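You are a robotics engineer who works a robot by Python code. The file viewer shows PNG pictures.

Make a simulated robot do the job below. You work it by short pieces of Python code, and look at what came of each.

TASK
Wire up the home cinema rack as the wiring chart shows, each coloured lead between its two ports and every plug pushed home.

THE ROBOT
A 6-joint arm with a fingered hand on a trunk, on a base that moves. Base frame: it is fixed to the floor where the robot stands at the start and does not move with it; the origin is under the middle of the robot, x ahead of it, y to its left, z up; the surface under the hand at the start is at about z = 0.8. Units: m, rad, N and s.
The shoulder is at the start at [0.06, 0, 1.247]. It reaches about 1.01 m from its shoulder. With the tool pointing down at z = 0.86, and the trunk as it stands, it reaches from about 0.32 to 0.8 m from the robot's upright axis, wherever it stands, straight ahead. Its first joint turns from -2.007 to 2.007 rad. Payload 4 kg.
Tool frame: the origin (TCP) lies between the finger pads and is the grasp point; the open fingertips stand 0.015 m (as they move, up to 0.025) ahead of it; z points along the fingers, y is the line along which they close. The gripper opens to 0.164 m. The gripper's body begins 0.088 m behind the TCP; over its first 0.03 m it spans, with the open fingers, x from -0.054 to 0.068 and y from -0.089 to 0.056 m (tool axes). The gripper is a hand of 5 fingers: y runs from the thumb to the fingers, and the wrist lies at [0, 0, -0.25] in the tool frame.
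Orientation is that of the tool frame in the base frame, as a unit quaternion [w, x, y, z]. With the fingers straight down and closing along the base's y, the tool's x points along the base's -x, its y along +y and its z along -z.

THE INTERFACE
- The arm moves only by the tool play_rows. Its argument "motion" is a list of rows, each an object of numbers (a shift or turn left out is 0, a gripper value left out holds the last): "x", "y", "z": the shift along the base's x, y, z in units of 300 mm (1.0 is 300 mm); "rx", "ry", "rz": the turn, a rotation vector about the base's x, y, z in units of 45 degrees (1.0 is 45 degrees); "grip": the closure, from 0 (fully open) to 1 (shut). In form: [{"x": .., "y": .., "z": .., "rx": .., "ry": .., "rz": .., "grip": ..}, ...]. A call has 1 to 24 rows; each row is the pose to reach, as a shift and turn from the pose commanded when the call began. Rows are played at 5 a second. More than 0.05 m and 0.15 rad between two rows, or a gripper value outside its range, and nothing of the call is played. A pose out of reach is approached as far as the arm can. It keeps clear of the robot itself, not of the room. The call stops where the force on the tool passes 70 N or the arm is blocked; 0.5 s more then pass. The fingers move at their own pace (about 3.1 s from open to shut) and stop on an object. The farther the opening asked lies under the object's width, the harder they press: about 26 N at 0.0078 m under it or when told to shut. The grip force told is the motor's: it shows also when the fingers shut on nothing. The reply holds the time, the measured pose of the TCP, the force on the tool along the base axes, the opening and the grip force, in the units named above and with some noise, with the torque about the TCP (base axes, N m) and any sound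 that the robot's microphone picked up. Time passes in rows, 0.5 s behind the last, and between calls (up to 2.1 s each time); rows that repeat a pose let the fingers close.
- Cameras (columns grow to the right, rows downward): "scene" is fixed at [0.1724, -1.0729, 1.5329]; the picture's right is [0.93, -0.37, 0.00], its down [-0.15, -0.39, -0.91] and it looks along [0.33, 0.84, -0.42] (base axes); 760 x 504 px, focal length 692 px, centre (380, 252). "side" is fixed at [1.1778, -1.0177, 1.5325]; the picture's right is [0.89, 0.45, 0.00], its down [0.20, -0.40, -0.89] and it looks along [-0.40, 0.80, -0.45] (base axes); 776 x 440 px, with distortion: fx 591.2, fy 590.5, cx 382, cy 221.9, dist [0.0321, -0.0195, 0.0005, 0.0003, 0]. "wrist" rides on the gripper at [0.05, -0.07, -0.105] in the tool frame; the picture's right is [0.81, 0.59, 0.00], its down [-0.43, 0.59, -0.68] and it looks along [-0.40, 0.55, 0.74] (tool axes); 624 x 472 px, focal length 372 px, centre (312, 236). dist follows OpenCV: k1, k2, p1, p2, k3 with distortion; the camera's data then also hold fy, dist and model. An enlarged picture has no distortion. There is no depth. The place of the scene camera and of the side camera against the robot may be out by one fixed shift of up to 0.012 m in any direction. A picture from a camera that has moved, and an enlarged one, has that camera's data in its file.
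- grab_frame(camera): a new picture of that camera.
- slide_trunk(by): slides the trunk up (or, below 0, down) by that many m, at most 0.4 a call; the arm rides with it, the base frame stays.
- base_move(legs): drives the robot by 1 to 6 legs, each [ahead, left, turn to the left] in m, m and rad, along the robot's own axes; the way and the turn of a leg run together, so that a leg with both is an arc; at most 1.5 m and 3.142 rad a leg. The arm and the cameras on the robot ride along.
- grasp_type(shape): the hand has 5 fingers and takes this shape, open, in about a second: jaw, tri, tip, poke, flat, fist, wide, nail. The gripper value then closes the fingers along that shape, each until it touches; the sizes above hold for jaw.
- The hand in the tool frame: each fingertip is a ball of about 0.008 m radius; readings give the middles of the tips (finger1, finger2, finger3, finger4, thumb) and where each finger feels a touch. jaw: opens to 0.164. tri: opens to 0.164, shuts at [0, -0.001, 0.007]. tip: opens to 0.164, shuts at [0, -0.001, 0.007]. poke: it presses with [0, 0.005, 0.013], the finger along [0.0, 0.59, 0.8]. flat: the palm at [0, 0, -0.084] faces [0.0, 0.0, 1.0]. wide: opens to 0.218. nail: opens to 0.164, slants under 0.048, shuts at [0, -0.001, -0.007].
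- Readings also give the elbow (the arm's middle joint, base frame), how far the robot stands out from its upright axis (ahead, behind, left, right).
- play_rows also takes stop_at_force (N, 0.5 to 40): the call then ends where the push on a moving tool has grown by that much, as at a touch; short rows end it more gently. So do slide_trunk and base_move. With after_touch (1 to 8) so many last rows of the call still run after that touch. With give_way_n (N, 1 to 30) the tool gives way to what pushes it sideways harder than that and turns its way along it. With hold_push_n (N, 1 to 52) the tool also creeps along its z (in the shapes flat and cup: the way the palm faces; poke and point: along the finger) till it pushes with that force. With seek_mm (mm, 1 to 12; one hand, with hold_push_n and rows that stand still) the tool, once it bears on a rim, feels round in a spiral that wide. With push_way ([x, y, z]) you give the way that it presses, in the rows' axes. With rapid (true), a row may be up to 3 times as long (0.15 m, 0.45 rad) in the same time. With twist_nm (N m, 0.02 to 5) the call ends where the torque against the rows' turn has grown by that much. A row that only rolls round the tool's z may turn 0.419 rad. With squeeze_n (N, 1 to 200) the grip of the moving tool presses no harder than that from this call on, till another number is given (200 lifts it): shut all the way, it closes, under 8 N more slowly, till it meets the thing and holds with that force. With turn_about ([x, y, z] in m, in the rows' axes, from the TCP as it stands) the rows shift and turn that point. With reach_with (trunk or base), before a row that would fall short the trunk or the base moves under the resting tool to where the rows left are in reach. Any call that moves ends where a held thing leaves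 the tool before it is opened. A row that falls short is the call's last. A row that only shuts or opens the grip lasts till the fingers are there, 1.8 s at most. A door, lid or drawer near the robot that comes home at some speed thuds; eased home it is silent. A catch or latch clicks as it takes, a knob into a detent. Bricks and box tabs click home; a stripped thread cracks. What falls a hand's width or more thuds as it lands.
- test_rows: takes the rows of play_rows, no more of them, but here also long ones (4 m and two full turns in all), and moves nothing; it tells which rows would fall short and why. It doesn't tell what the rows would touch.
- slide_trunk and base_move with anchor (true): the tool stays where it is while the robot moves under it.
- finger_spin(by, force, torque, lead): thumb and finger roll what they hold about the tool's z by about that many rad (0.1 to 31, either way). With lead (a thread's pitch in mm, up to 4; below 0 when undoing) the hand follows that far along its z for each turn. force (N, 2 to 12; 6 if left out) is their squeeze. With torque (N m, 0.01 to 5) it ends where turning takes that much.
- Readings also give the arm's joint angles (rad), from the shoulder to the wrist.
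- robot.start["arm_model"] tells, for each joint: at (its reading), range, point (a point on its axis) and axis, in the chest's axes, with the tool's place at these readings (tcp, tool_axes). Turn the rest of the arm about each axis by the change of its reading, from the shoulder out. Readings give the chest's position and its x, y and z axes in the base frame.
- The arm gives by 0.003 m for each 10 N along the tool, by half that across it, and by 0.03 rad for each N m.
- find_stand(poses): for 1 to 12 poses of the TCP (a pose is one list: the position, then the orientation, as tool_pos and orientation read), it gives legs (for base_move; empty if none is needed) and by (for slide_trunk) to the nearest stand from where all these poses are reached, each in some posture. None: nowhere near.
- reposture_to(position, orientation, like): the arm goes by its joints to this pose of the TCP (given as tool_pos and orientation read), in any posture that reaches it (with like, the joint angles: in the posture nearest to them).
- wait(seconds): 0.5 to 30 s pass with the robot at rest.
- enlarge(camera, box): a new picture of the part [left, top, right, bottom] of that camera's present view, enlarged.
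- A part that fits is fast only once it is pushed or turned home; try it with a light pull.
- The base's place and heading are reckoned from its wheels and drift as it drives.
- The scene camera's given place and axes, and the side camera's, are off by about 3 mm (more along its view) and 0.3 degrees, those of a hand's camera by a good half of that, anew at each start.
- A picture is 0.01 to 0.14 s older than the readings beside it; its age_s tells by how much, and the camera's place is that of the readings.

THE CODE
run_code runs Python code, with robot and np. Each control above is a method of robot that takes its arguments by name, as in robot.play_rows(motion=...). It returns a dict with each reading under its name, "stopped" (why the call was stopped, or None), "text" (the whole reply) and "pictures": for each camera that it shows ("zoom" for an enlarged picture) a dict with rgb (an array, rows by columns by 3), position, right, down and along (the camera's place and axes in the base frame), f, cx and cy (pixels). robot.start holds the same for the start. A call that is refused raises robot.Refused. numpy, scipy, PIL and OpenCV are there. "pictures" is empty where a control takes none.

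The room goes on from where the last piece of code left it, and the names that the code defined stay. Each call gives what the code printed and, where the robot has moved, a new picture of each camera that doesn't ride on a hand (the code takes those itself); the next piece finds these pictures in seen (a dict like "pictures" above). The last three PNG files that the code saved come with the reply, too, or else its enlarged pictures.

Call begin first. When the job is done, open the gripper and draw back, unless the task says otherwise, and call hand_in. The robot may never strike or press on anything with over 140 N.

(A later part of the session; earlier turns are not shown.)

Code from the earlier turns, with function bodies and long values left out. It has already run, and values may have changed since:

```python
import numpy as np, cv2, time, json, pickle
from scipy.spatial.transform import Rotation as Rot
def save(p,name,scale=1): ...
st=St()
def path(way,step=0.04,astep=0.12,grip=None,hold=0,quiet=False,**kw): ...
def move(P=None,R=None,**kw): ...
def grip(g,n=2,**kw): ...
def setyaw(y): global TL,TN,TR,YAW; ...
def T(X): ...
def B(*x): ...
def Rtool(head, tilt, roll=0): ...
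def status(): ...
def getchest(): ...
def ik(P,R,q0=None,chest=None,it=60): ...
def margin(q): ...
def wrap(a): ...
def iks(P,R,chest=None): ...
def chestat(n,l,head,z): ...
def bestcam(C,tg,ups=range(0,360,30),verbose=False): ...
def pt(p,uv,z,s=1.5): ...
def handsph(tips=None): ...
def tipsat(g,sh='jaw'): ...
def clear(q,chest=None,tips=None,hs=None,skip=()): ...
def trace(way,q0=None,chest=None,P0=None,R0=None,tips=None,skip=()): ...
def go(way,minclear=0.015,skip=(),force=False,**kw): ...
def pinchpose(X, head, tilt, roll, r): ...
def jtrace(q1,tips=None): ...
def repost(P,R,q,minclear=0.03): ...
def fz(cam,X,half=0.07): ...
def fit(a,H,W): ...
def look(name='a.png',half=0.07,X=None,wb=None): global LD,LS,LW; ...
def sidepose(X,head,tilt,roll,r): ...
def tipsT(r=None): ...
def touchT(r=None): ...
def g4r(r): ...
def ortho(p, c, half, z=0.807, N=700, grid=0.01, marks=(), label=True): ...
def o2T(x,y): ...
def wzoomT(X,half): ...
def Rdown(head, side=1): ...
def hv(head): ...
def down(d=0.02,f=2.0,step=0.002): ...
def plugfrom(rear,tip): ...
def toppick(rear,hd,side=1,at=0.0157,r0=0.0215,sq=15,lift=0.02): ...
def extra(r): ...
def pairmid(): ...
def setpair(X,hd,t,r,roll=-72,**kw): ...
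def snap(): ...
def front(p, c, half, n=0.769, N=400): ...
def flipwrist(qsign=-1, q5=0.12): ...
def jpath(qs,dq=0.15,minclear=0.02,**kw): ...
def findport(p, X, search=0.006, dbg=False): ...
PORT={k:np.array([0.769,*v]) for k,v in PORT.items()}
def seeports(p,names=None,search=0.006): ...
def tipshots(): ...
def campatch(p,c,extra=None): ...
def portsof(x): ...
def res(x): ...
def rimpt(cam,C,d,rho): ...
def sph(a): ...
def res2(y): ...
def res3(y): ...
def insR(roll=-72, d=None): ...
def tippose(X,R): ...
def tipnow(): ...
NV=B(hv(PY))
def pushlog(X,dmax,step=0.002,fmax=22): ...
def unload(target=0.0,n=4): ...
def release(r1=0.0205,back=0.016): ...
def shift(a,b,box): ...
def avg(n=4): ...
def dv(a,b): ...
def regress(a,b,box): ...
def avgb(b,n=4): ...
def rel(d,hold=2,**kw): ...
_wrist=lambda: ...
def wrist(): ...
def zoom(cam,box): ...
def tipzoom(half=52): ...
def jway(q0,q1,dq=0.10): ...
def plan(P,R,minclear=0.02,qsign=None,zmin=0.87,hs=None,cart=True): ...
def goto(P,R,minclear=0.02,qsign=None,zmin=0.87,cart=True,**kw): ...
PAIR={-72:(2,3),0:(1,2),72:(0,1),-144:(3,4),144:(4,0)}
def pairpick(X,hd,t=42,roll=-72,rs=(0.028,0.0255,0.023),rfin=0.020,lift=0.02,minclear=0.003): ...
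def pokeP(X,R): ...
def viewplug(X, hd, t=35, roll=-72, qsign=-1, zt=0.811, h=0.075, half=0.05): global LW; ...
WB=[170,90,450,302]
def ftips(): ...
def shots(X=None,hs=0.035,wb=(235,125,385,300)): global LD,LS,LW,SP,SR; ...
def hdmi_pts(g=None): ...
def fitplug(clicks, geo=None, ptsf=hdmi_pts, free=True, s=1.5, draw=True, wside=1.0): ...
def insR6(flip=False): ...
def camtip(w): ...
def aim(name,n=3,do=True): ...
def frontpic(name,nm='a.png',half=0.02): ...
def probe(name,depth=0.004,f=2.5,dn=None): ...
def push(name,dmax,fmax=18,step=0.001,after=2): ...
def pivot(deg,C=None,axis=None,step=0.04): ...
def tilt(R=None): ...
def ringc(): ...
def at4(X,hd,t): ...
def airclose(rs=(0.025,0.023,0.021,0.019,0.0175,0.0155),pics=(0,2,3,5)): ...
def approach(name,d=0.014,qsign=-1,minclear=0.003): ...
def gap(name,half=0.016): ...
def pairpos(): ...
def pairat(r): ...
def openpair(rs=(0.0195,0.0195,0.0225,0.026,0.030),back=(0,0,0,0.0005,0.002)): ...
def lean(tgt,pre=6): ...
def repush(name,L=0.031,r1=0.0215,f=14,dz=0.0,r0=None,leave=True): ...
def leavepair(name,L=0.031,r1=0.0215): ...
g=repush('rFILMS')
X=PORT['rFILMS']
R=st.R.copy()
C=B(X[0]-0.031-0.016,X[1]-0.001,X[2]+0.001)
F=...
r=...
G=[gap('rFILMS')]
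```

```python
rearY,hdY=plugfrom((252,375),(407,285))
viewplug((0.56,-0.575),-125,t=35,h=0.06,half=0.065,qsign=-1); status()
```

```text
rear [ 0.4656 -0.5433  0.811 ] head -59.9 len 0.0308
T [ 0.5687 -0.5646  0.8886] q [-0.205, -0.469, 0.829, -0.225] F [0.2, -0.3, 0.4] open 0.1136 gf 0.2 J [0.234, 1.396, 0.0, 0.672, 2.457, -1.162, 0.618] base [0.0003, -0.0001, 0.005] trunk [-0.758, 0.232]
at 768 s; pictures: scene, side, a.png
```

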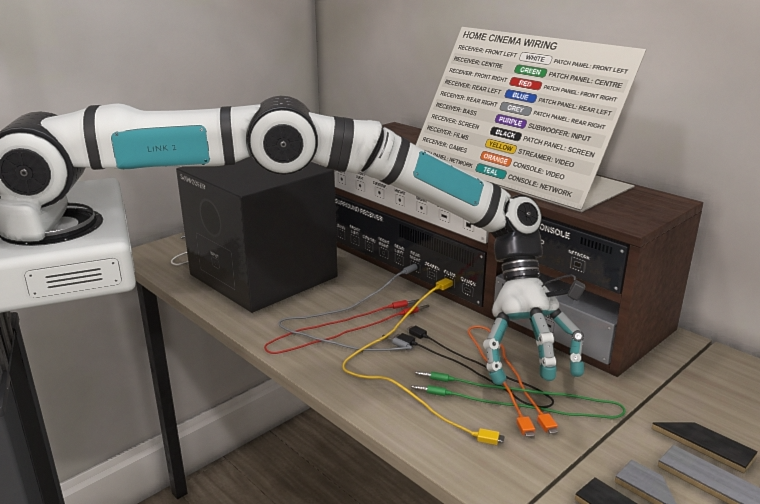

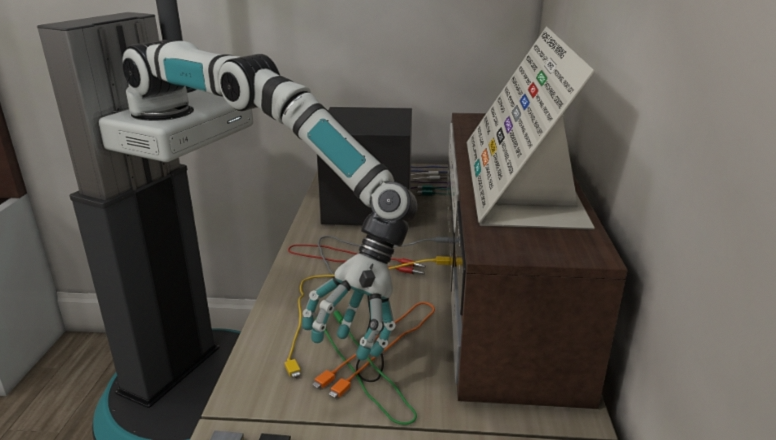

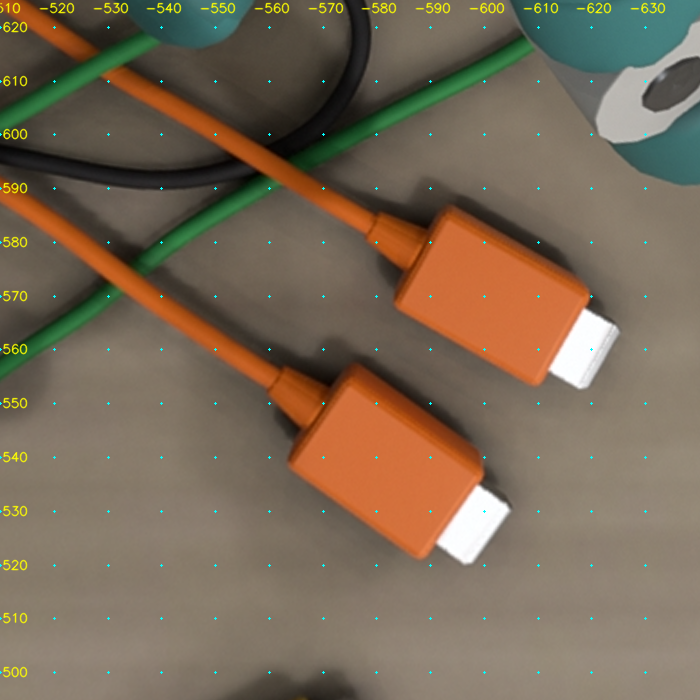

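```python
rear,hd=plugfrom((320,416),(451,513))
def pickH(rear,hd,t=35,at=0.0035,shift=(0,0,0)):
    grip(g4r(0.0335),3,squeeze_n=200)
    pairpick(np.array(rear)+hv(hd)*at,hd,t=t,rs=(0.0335,0.0312),rfin=0.027,lift=0.022)
    if np.any(shift): move(st.P+B(shift),step=0.01)
    airclose()
pickH(rear,hd,shift=(-0.01,0.015,0.005))
```

```text
rear [ 0.5476 -0.5695  0.811 ] head -126.5 len 0.0303
down [0.8166 0.8177] {4: [0.5693, -0.5849, 0.8123]}
Traceback (most recent call last):
  File "code120", line 7, in <module>
    pickH(rear,hd,shift=(-0.01,0.015,0.005))
    ~~~~~^^^^^^^^^^^^^^^^^^^^^^^^^^^^^^^^^^^
  File "code120", line 4, in pickH
    pairpick(np.array(rear)+hv(hd)*at,hd,t=t,rs=(0.0335,0.0312),rfin=0.027,lift=0.022)
    ~~~~~~~~^^^^^^^^^^^^^^^^^^^^^^^^^^^^^^^^^^^^^^^^^^^^^^^^^^^^^^^^^^^^^^^^^^^^^^^^^^
  File "code69", line 9, in pairpick
    if z.max()>0.8125: move(st.P+[0,0,0.02]); raise Exception('tips high')
                                              ^^^^^^^^^^^^^^^^^^^^^^^^^^^^
Exception: tips high
at 774 s; pictures: scene, side
```

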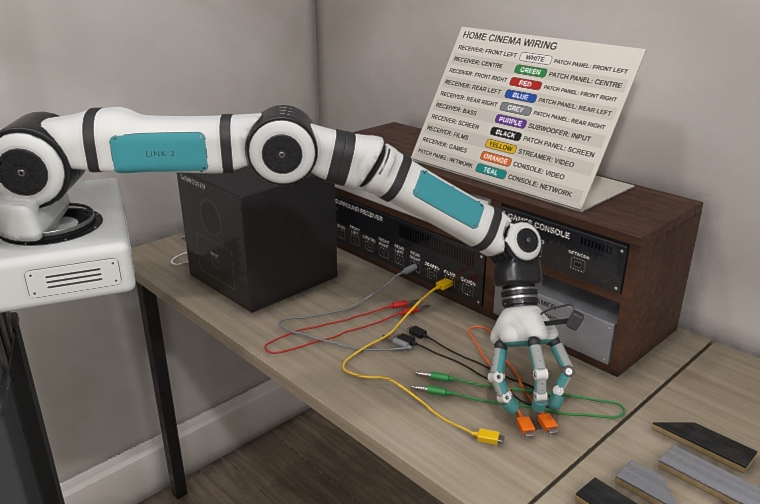

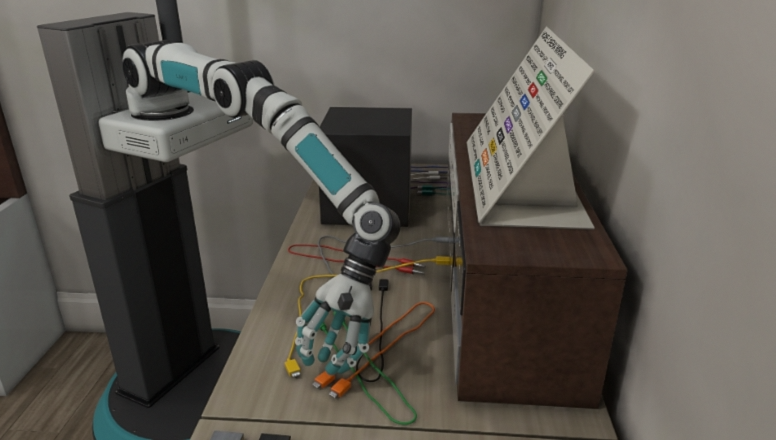

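```python
def slideplug(X,hd,d,r0=0.032,rf=0.028,t=18,dh=0,off=0.0,z=0.8095):
    X=np.array(X)+hv(hd+90)*off; st.pair=PAIR[-72]
    grip(g4r(r0),3,squeeze_n=200)
    P,R=pinchpose(B(X[0],X[1],0.808),hd,t,-72,r0)
    go([(P+[0,0,0.03],R),(P+[0,0,0.011],R)],step=0.02,hold=1,skip=('table',),minclear=0.003)
    r=move(P+[0,0,-0.005],step=0.002,stop_at_force=2.5,quiet=True); zz=tipsT()[2:4,2]; print('down',zz,touchT())
    if zz.max()>0.8135: move(st.P+[0,0,0.02]); raise Exception('tips high')
    grip(g4r(rf),3); print(touchT())
    P,R=pinchpose(B(X[0]+d[0],X[1]+d[1],z),hd+dh,t,-72,r0); go([(st.P+[0,0,0.002],st.R),(P,R)],step=0.005,astep=0.05,skip=('table',),minclear=0.003); print(touchT())
    grip(g4r(r0+0.002),3); move(st.P+[0,0,0.03],step=0.01)
slideplug(rear+hv(hd)*0.008,hd,(-0.025,0.02),off=-0.001,dh=15)
viewplug((0.52,-0.56),-112,t=35,h=0.06,half=0.065,qsign=-1)
```

```text
down [0.8085 0.8081] {4: [0.5518, -0.5839, 0.8005]}
{3: [0.5292, -0.5686, 0.8043], 4: [0.548, -0.5846, 0.8042]}
{3: [0.5043, -0.5533, 0.8122], 4: [0.5248, -0.5608, 0.8115]}
at 787 s; pictures: scene, side, a.png
```

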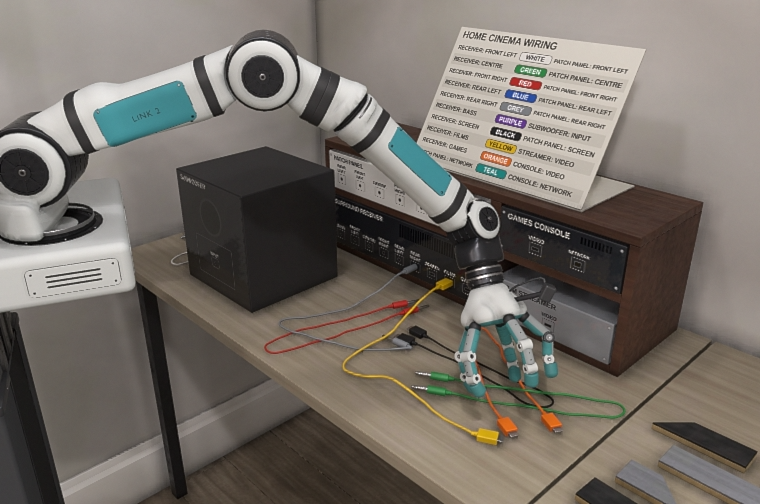

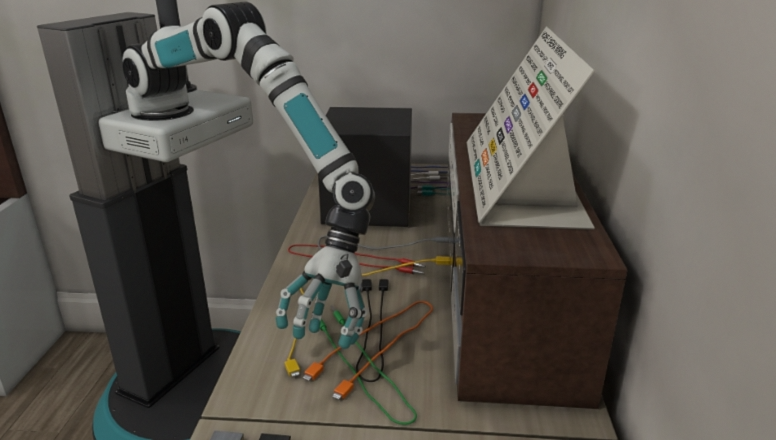

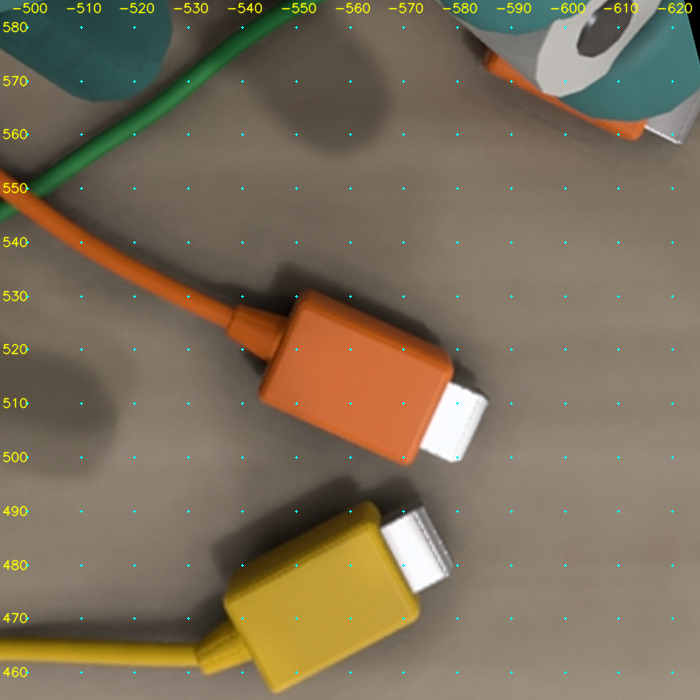

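```python
rear,hd=plugfrom((280,346),(433,416))
pickH(rear,hd,shift=(0.0,0.03,0.005))
```

```text
rear [ 0.5207 -0.5471  0.811 ] head -114.6 len 0.0313
down [0.8091 0.8086] {4: [0.5313, -0.5608, 0.7997]}
0.027 0.0382 0.0 [0.8094 0.8097] {3: [0.5073, -0.5484, 0.8076], 4: [0.528, -0.5578, 0.8083]}
lift {3: [0.5072, -0.5492, 0.8323], 4: [0.5267, -0.5581, 0.8335]}
0.025 0.0346 0.1 [3, 4]
0.023 0.0296 0.0 [3, 4]
0.021 0.0258 0.1 []
[[19.1, -5.9, 5.8], [10.7, 15.6, 5.7], [-11.7, 16.0, 5.8], [-18.4, -6.1, 6.4], [-0.2, -20.6, 5.6]]
at 803 s; pictures: scene, side, b.png
```

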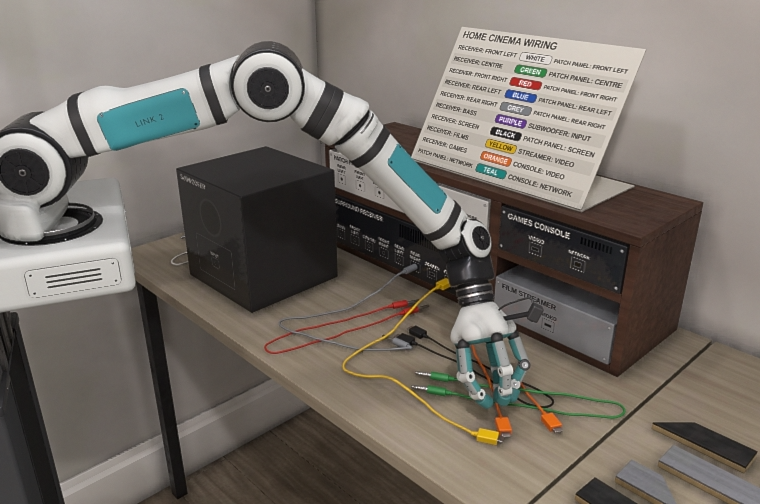

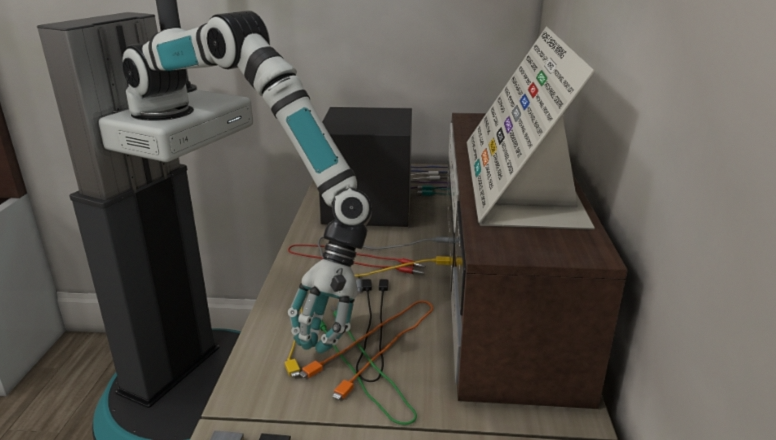

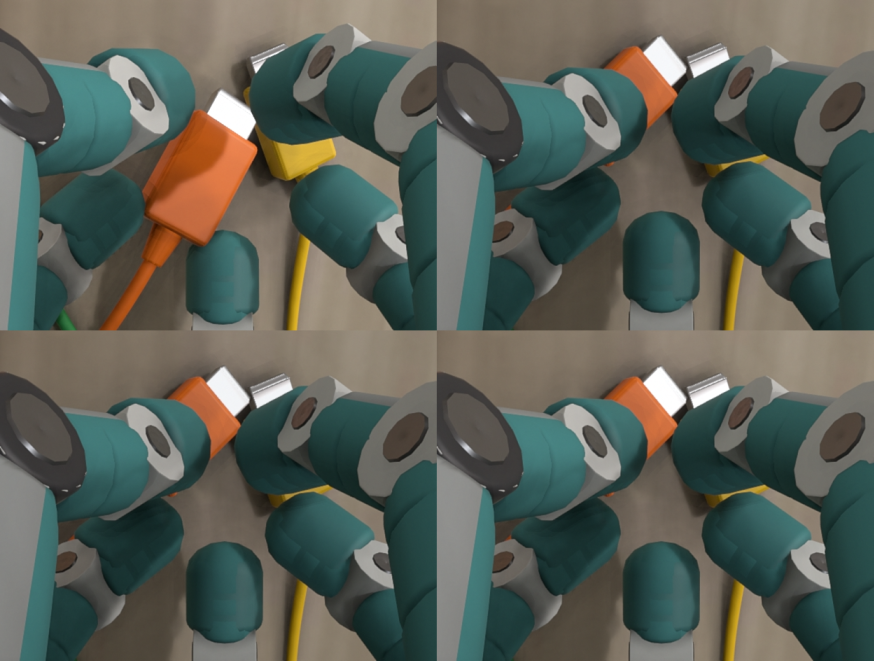

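```python
move(st.P+[0,0,0.03]); viewplug((0.51,-0.555),-120,t=35,h=0.06,half=0.065,qsign=-1)
```

```text
at 807 s; pictures: scene, side, a.png
```

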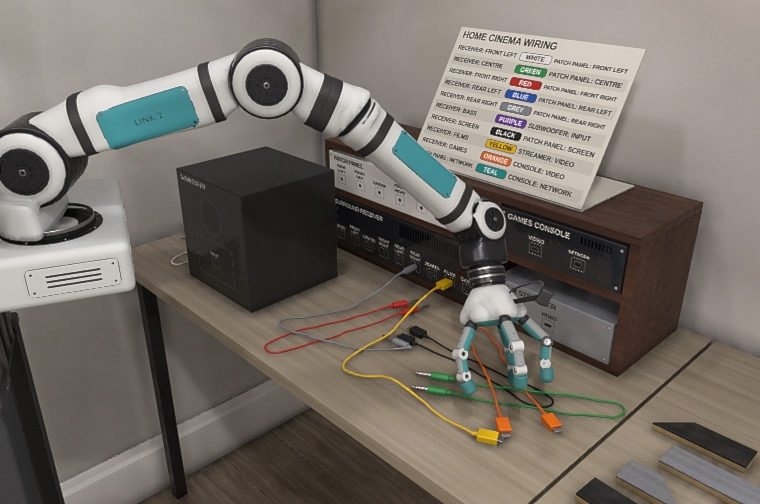

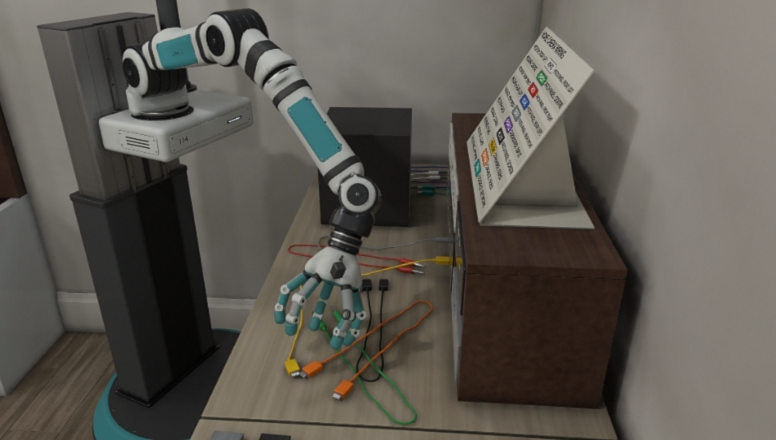

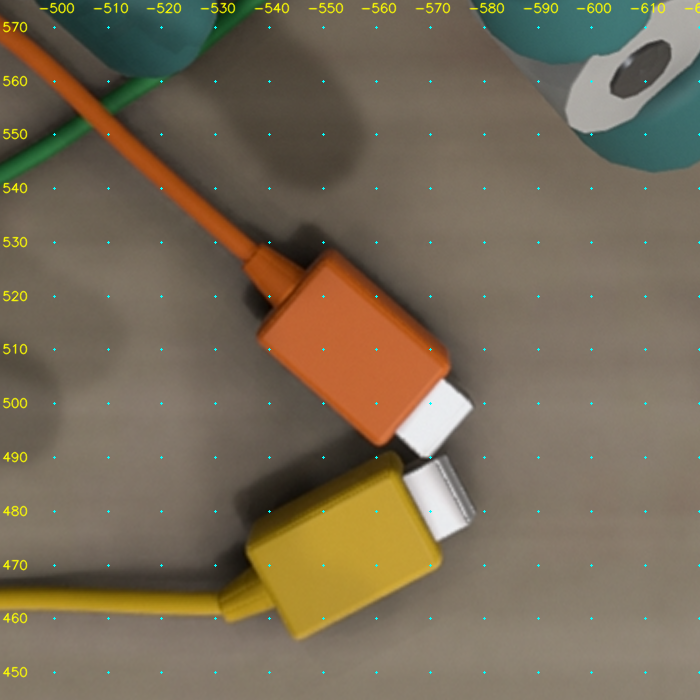

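```python
rear,hd=plugfrom((290,297),(415,407))
def pickH(rear,hd,t=35,at=0.0075,lift=0.014):
    grip(g4r(0.0335),3,squeeze_n=200)
    pairpick(np.array(rear)+hv(hd)*at,hd,t=t,rs=(0.0335,0.0312),rfin=0.027,lift=lift)
    save(zoom('wrist',WB),'a.png')
pickH(rear,hd,t=38)
move(st.P+B(0.005,0.025,0.002),step=0.008,hold=1); save(zoom('wrist',WB),'a.png')
```

```text
rear [ 0.5198 -0.5439  0.811 ] head -131.3 len 0.031
down [0.8079 0.8072] {3: [0.5015, -0.5357, 0.7986]}
0.027 0.0376 0.1 [0.8094 0.8094] {3: [0.5022, -0.5452, 0.8063], 4: [0.5205, -0.5596, 0.8057]}
lift {3: [0.5039, -0.5446, 0.8271], 4: [0.5197, -0.5596, 0.8265]}
at 819 s; pictures: scene, side, a.png
```

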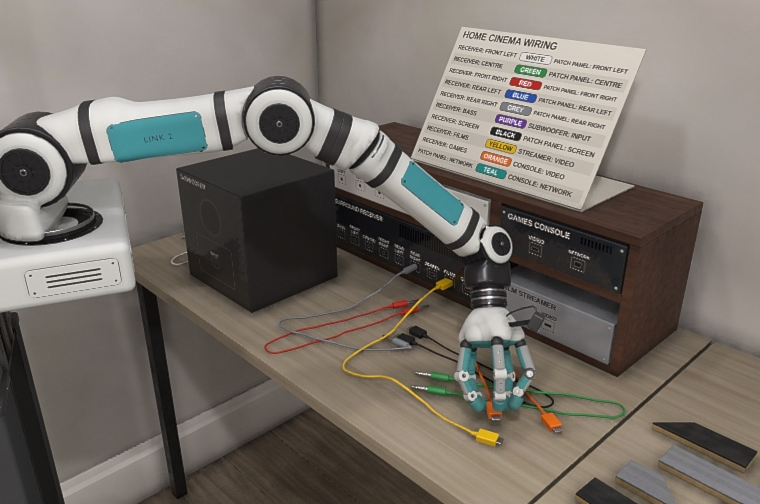

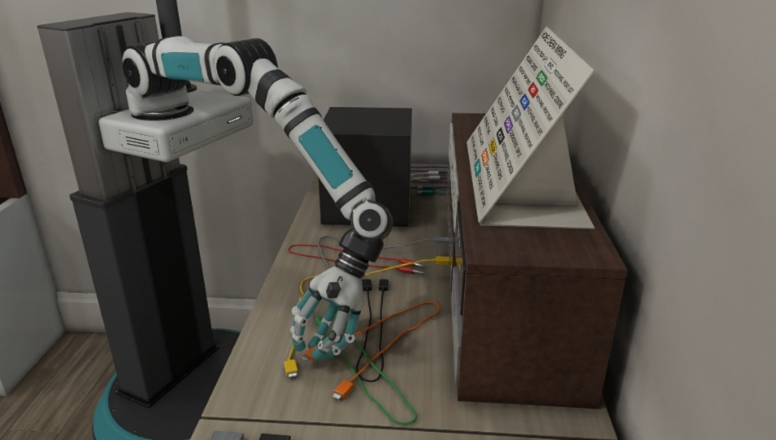

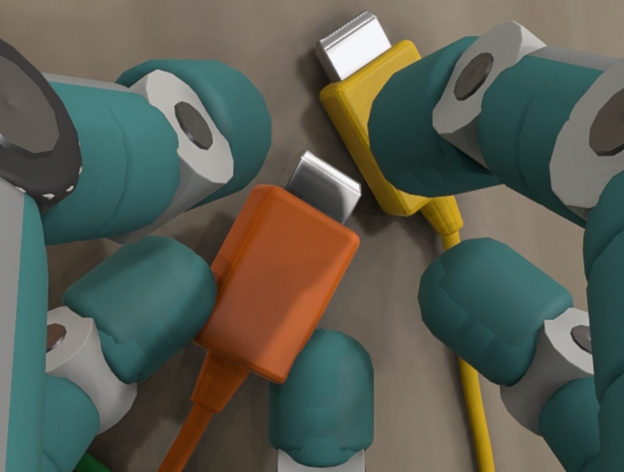

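```python
airclose()
if touchT():
    w=[(B(0.51,-0.52,0.875),Rtool(-110,48,-72)),(B(0.52,-0.45,0.89),Rtool(-70,56,-72)),(B(0.58,-0.35,0.89),Rtool(-30,58,-72)),(B(0.67,-0.275,0.88),Rtool(0,58,-72))]
    print(trace(w)); go(w,step=0.015,astep=0.07,hold=3); print(touchT(),st.r['grip_force'])
    shots(X=st.P+st.R@np.array([0,0,0.02]),wb=(240,110,390,280))
```

```text
0.025 0.0333 0.3 [3, 4]
0.023 0.0313 0.0 [3, 4]
  > ['stopped in row 3: the held thing left the tool; the commanded pose is now the measured one']
0.021 0.0254 0.0 [3, 4]
0.019 0.0227 6.5 [3, 4]
0.0175 0.0235 15.6 [2, 3, 4]
0.0155 0.0225 17.7 [1, 2, 3, 4, 5]
[[-6.0, 1.9, -10.3], [9.0, 8.7, 1.9], [-1.2, 15.3, 2.6], [-12.9, -12.9, 4.2], [0.0, -10.9, 3.1]]
{'q': array([ 0.17,  1.  ,  0.  ,  1.84, -0.7 , -0.77,  2.11]), 'margin': 0.37, 'maxstep': 0.1, 'err': 0.0, 'clear': {'table': (0.033, 'tip')}}
{3: [0.6687, -0.2853, 0.877], 4: [0.6701, -0.2627, 0.8761]} 18.6
at 835 s; pictures: scene, side, a.png, b.png, c.png
```

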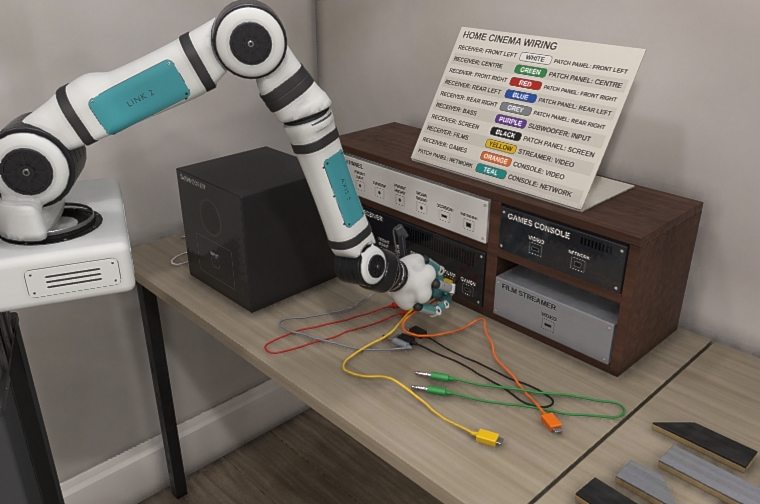

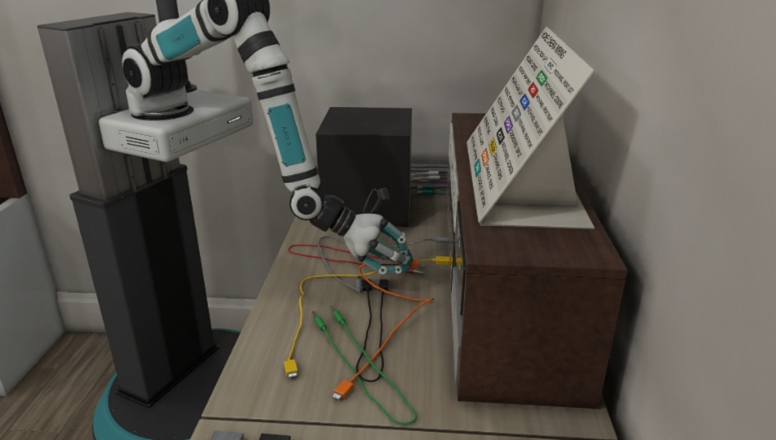

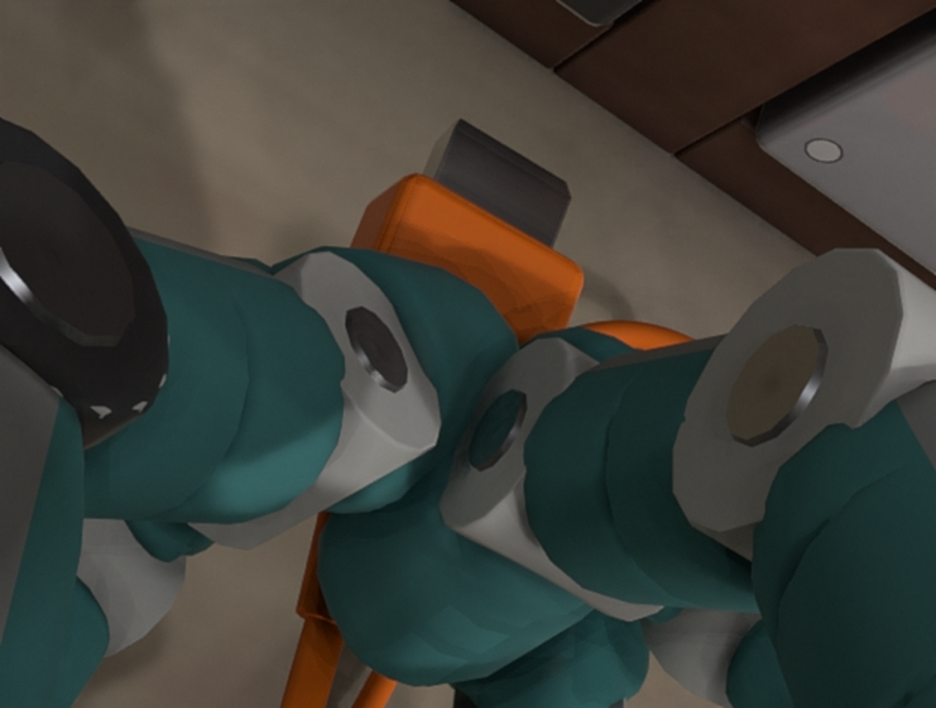

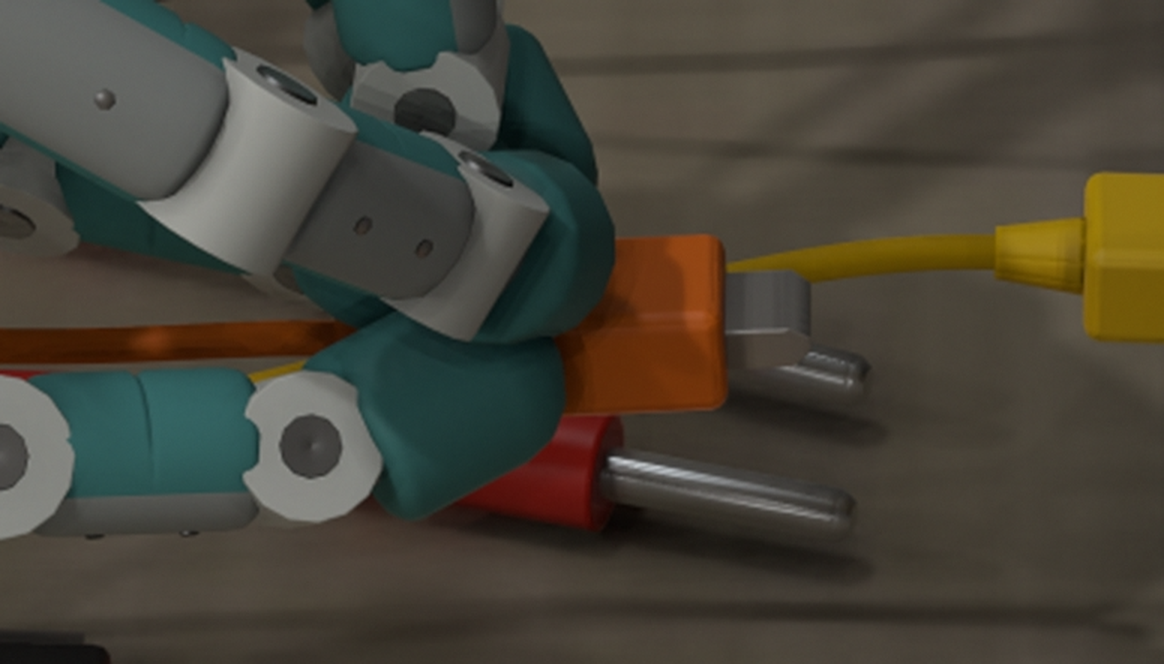

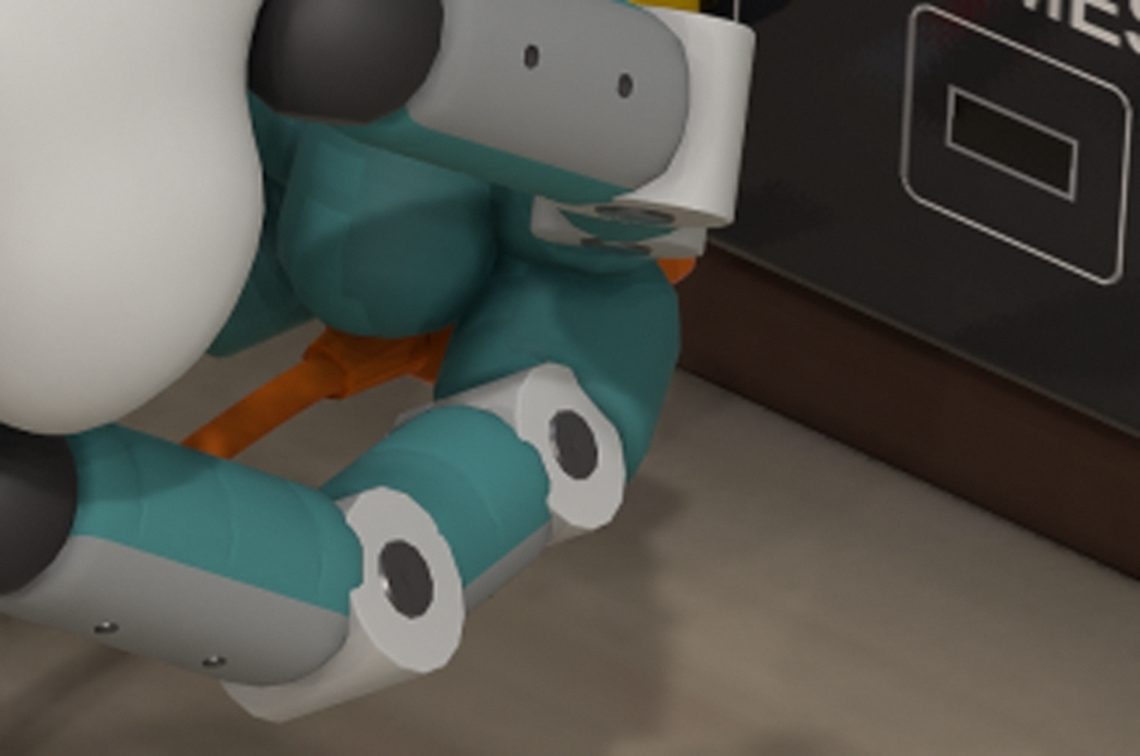

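```python
x=fitplug({'w':{'tTL':(461,119),'tTR':(571,186),'fTL':(415,176),'fTR':(582,267),'fBL':(367,206),'e':(325,620)},
 'd':{'tTL':(808,272),'tTR':(809,334),'tBR':(808,368),'bTL':(725,273),'bTR':(726,336),'bBR':(726,369),'fTL':(720,237),'fTR':(723,322),'fBR':(725,405),'fTL-rTL':(616,241),'fBR-rBR':(566,413)},
 's':{'e':(322,374)}},free=False,draw=False)
approach('rGAMES'); aim('rGAMES',n=1); probe('rGAMES'); frontpic('rGAMES')
```

```text
tip T [ 0.7055 -0.2733  0.8708] tool [ 0.0099 -0.005   0.035 ] ypr [ 0.9 -3.9 -2.1] sd [0.54 0.18 0.69] [0.8 0.7 0.4]
geo [13.7  4.4  9.  20.  11.  31.  11. ] camshift [-0.2 -0.1 -1.  -0.2] res 1.2 0.54
tilt 54.1 tip [-15.6   1.1   1.9]
aim dn,dl,dz [[15.2, -1.5, -0.2]] score 0.45 size [28.16 22.05]
-3.0 [ 0.1 -0.1  0.2] [] | -2.0 [-0.3  0.3 -0.3] [] | -1.0 [ 0.1 -0.6 -0.1] [] | -0.0 [-0.3  0.7 -0.2] [] | 1.0 [-1.2 -0.   0.1] [] | 2.0 [-1.8 -0.3  0.1] [] | 3.0 [-3.4 -0.7  0.1] [] | blocked
at 845 s; pictures: scene, side, a.png
```

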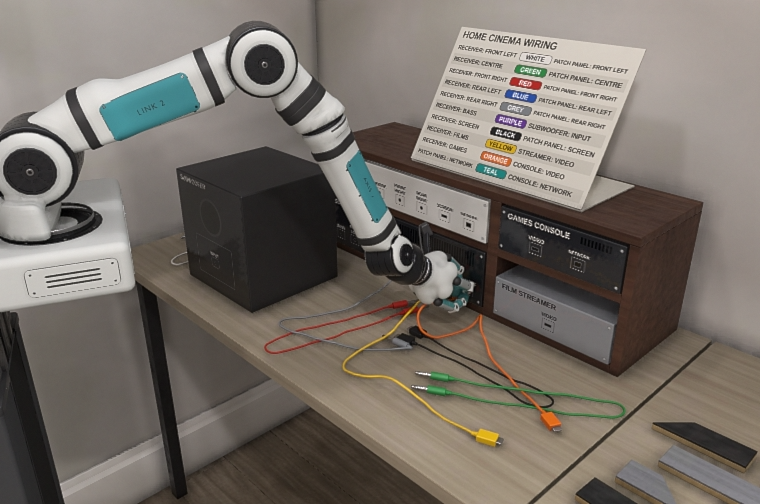

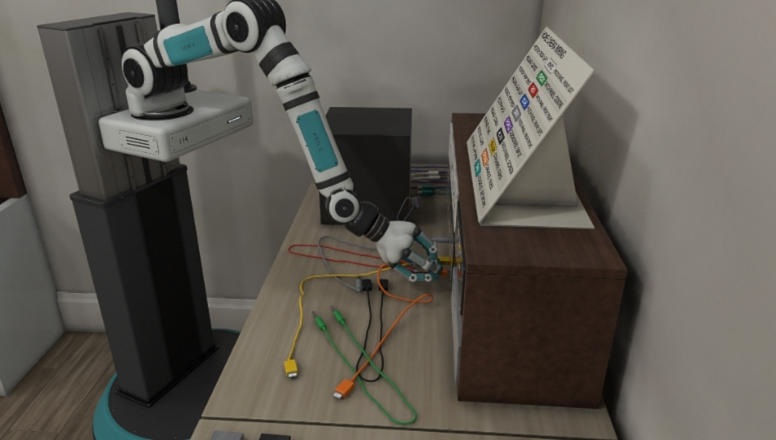

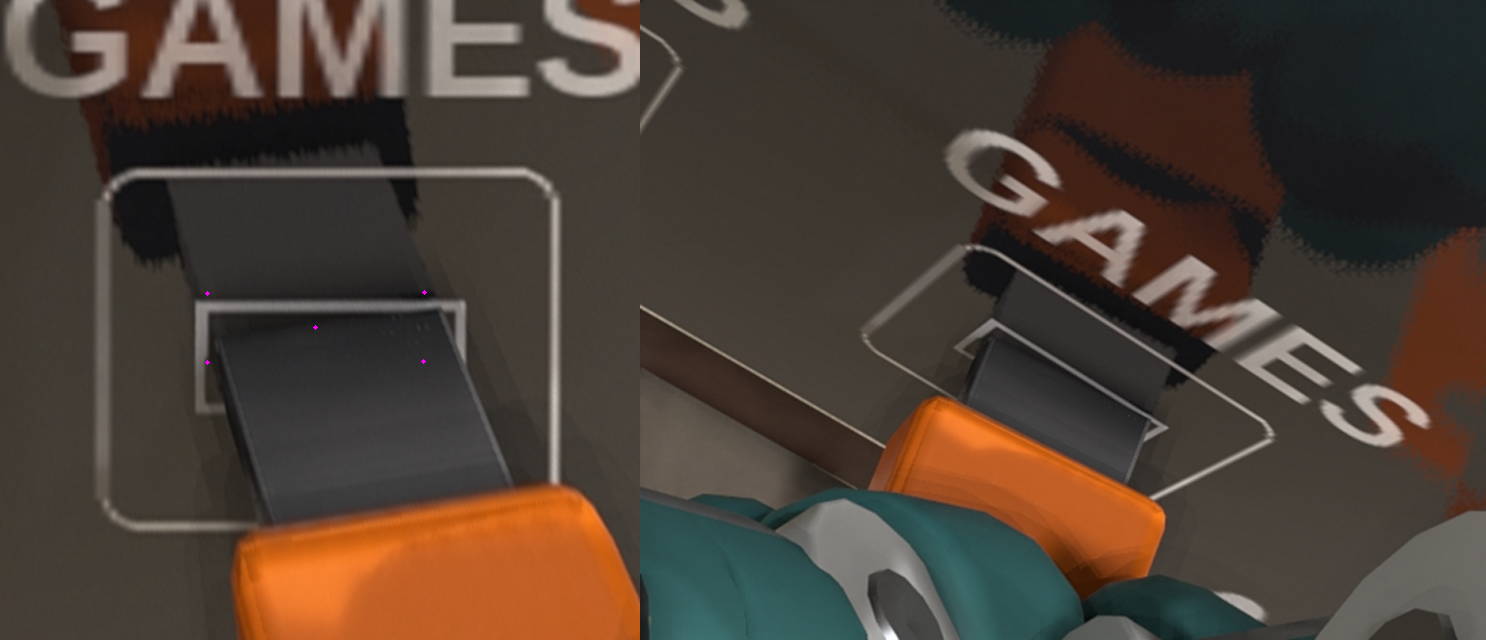

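```python
def rotip(deg,axis=None):
    axis=NV if axis is None else axis
    C=st.P+st.R@st.tip; Q=Rot.from_rotvec(axis*np.radians(deg)).as_matrix(); return move(C+Q@(st.P-C),Q@st.R,astep=0.04,hold=2,quiet=True)
move(st.P-NV*0.001,quiet=True); rotip(6); frontpic('rGAMES','b.png')
ok=push('rGAMES',0.013,fmax=17,after=1)
look('a.png',0.04,wb=[200,110,430,284])
```

```text
1.4 3.2 [-2.  -0.4 -0.5] 
2.4 1.7 [-3.   0.6 -0.6] 
3.4 1.4 [-4.5  2.2 -1.3] 
4.4 1.4 [-7.6  3.  -3. ] 
5.4 2.0 [-9.3  1.7 -3.8] 
6.4 2.0 [-11.5   0.3  -4.1] 
7.4 2.2 [-13.    0.2  -4.3] 
8.4 2.0 [-14.2  -0.1  -4.3] 
9.4 2.7 [-15.1   0.4  -4. ] 
10.4 3.0 [-16.3  -0.8  -5.1] 
11.4 11.9 [-9.8 -1.  -3.8] 
12.4 12.0 [-2.2  0.1  0.5] 
13.4 12.3 [-3.9 -0.2  1. ] 
14.4 12.4 [-5.8  0.3  0.8] 
15.4 12.2 [-8.5 -0.3  1.4] 
16.4 12.3 [-10.1   0.2   2. ] 
17.4 12.8 [-12.2  -0.2   2.7] 
18.4 12.8 [-14.3   0.3   2.9] 
19.4 12.5 [-16.4   0.8   3.1] 
20.4 12.6 [-18.8   0.8   3. ]
at 866 s; pictures: scene, side, b.png, a.png
```

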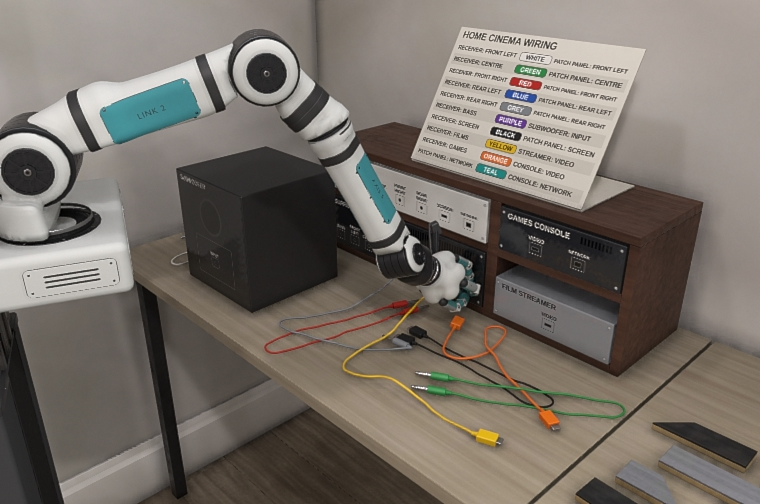

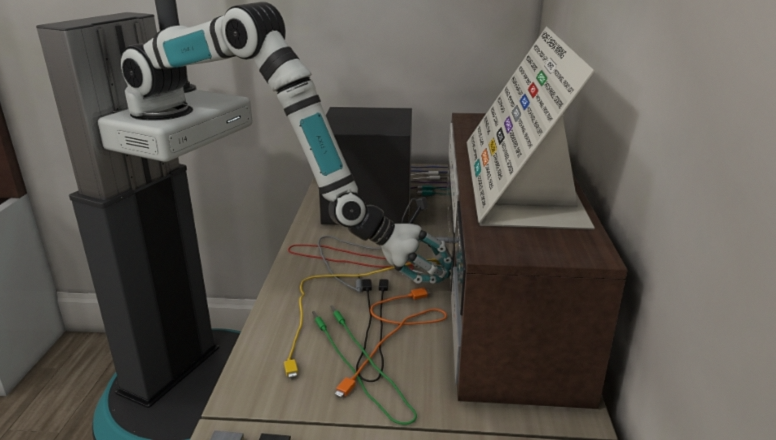

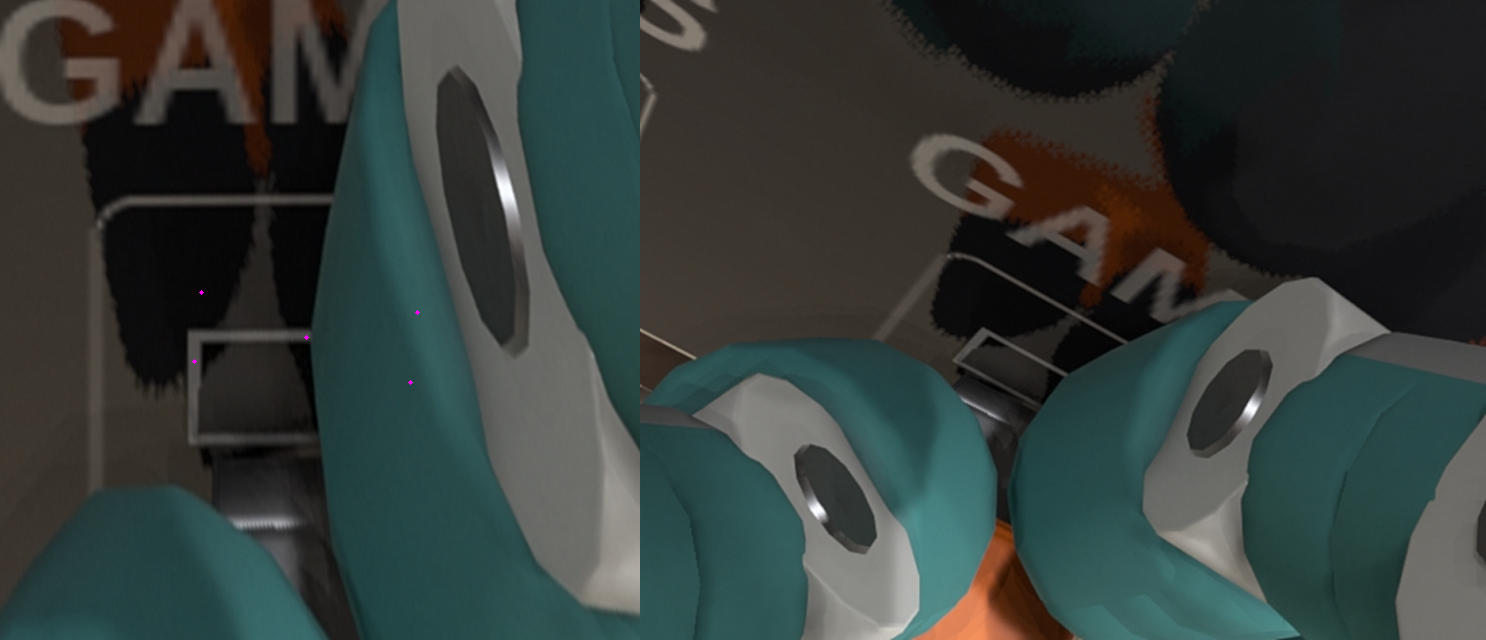

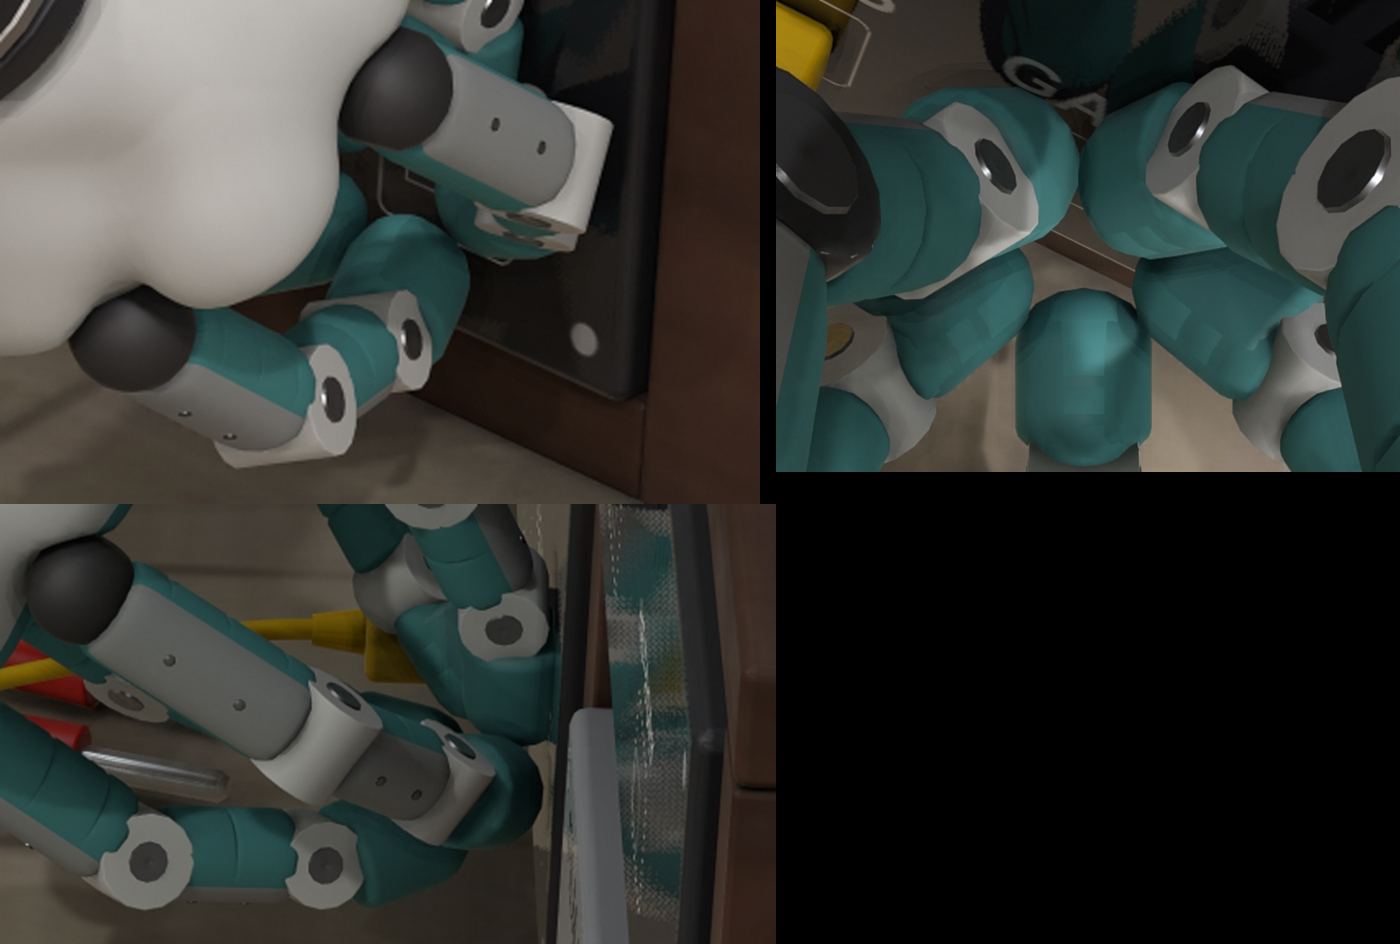

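```python
print(st.r['opening'],st.r['grip_force'],ftips())
move(st.P-NV*0.03,step=0.006); go([(B(0.66,-0.28,0.91),Rtool(5,50,-72))])
viewplug((0.685,-0.295),15,t=38,h=0.06,half=0.06,qsign=-1)
```

```text
0.0157 0.1 [[12.2, -4.5, 5.6], [8.2, 13.5, 6.2], [-9.9, 11.8, 5.5], [-14.6, -4.7, 7.1], [-0.3, -16.1, 7.7]]
at 872 s; pictures: scene, side, a.png
```

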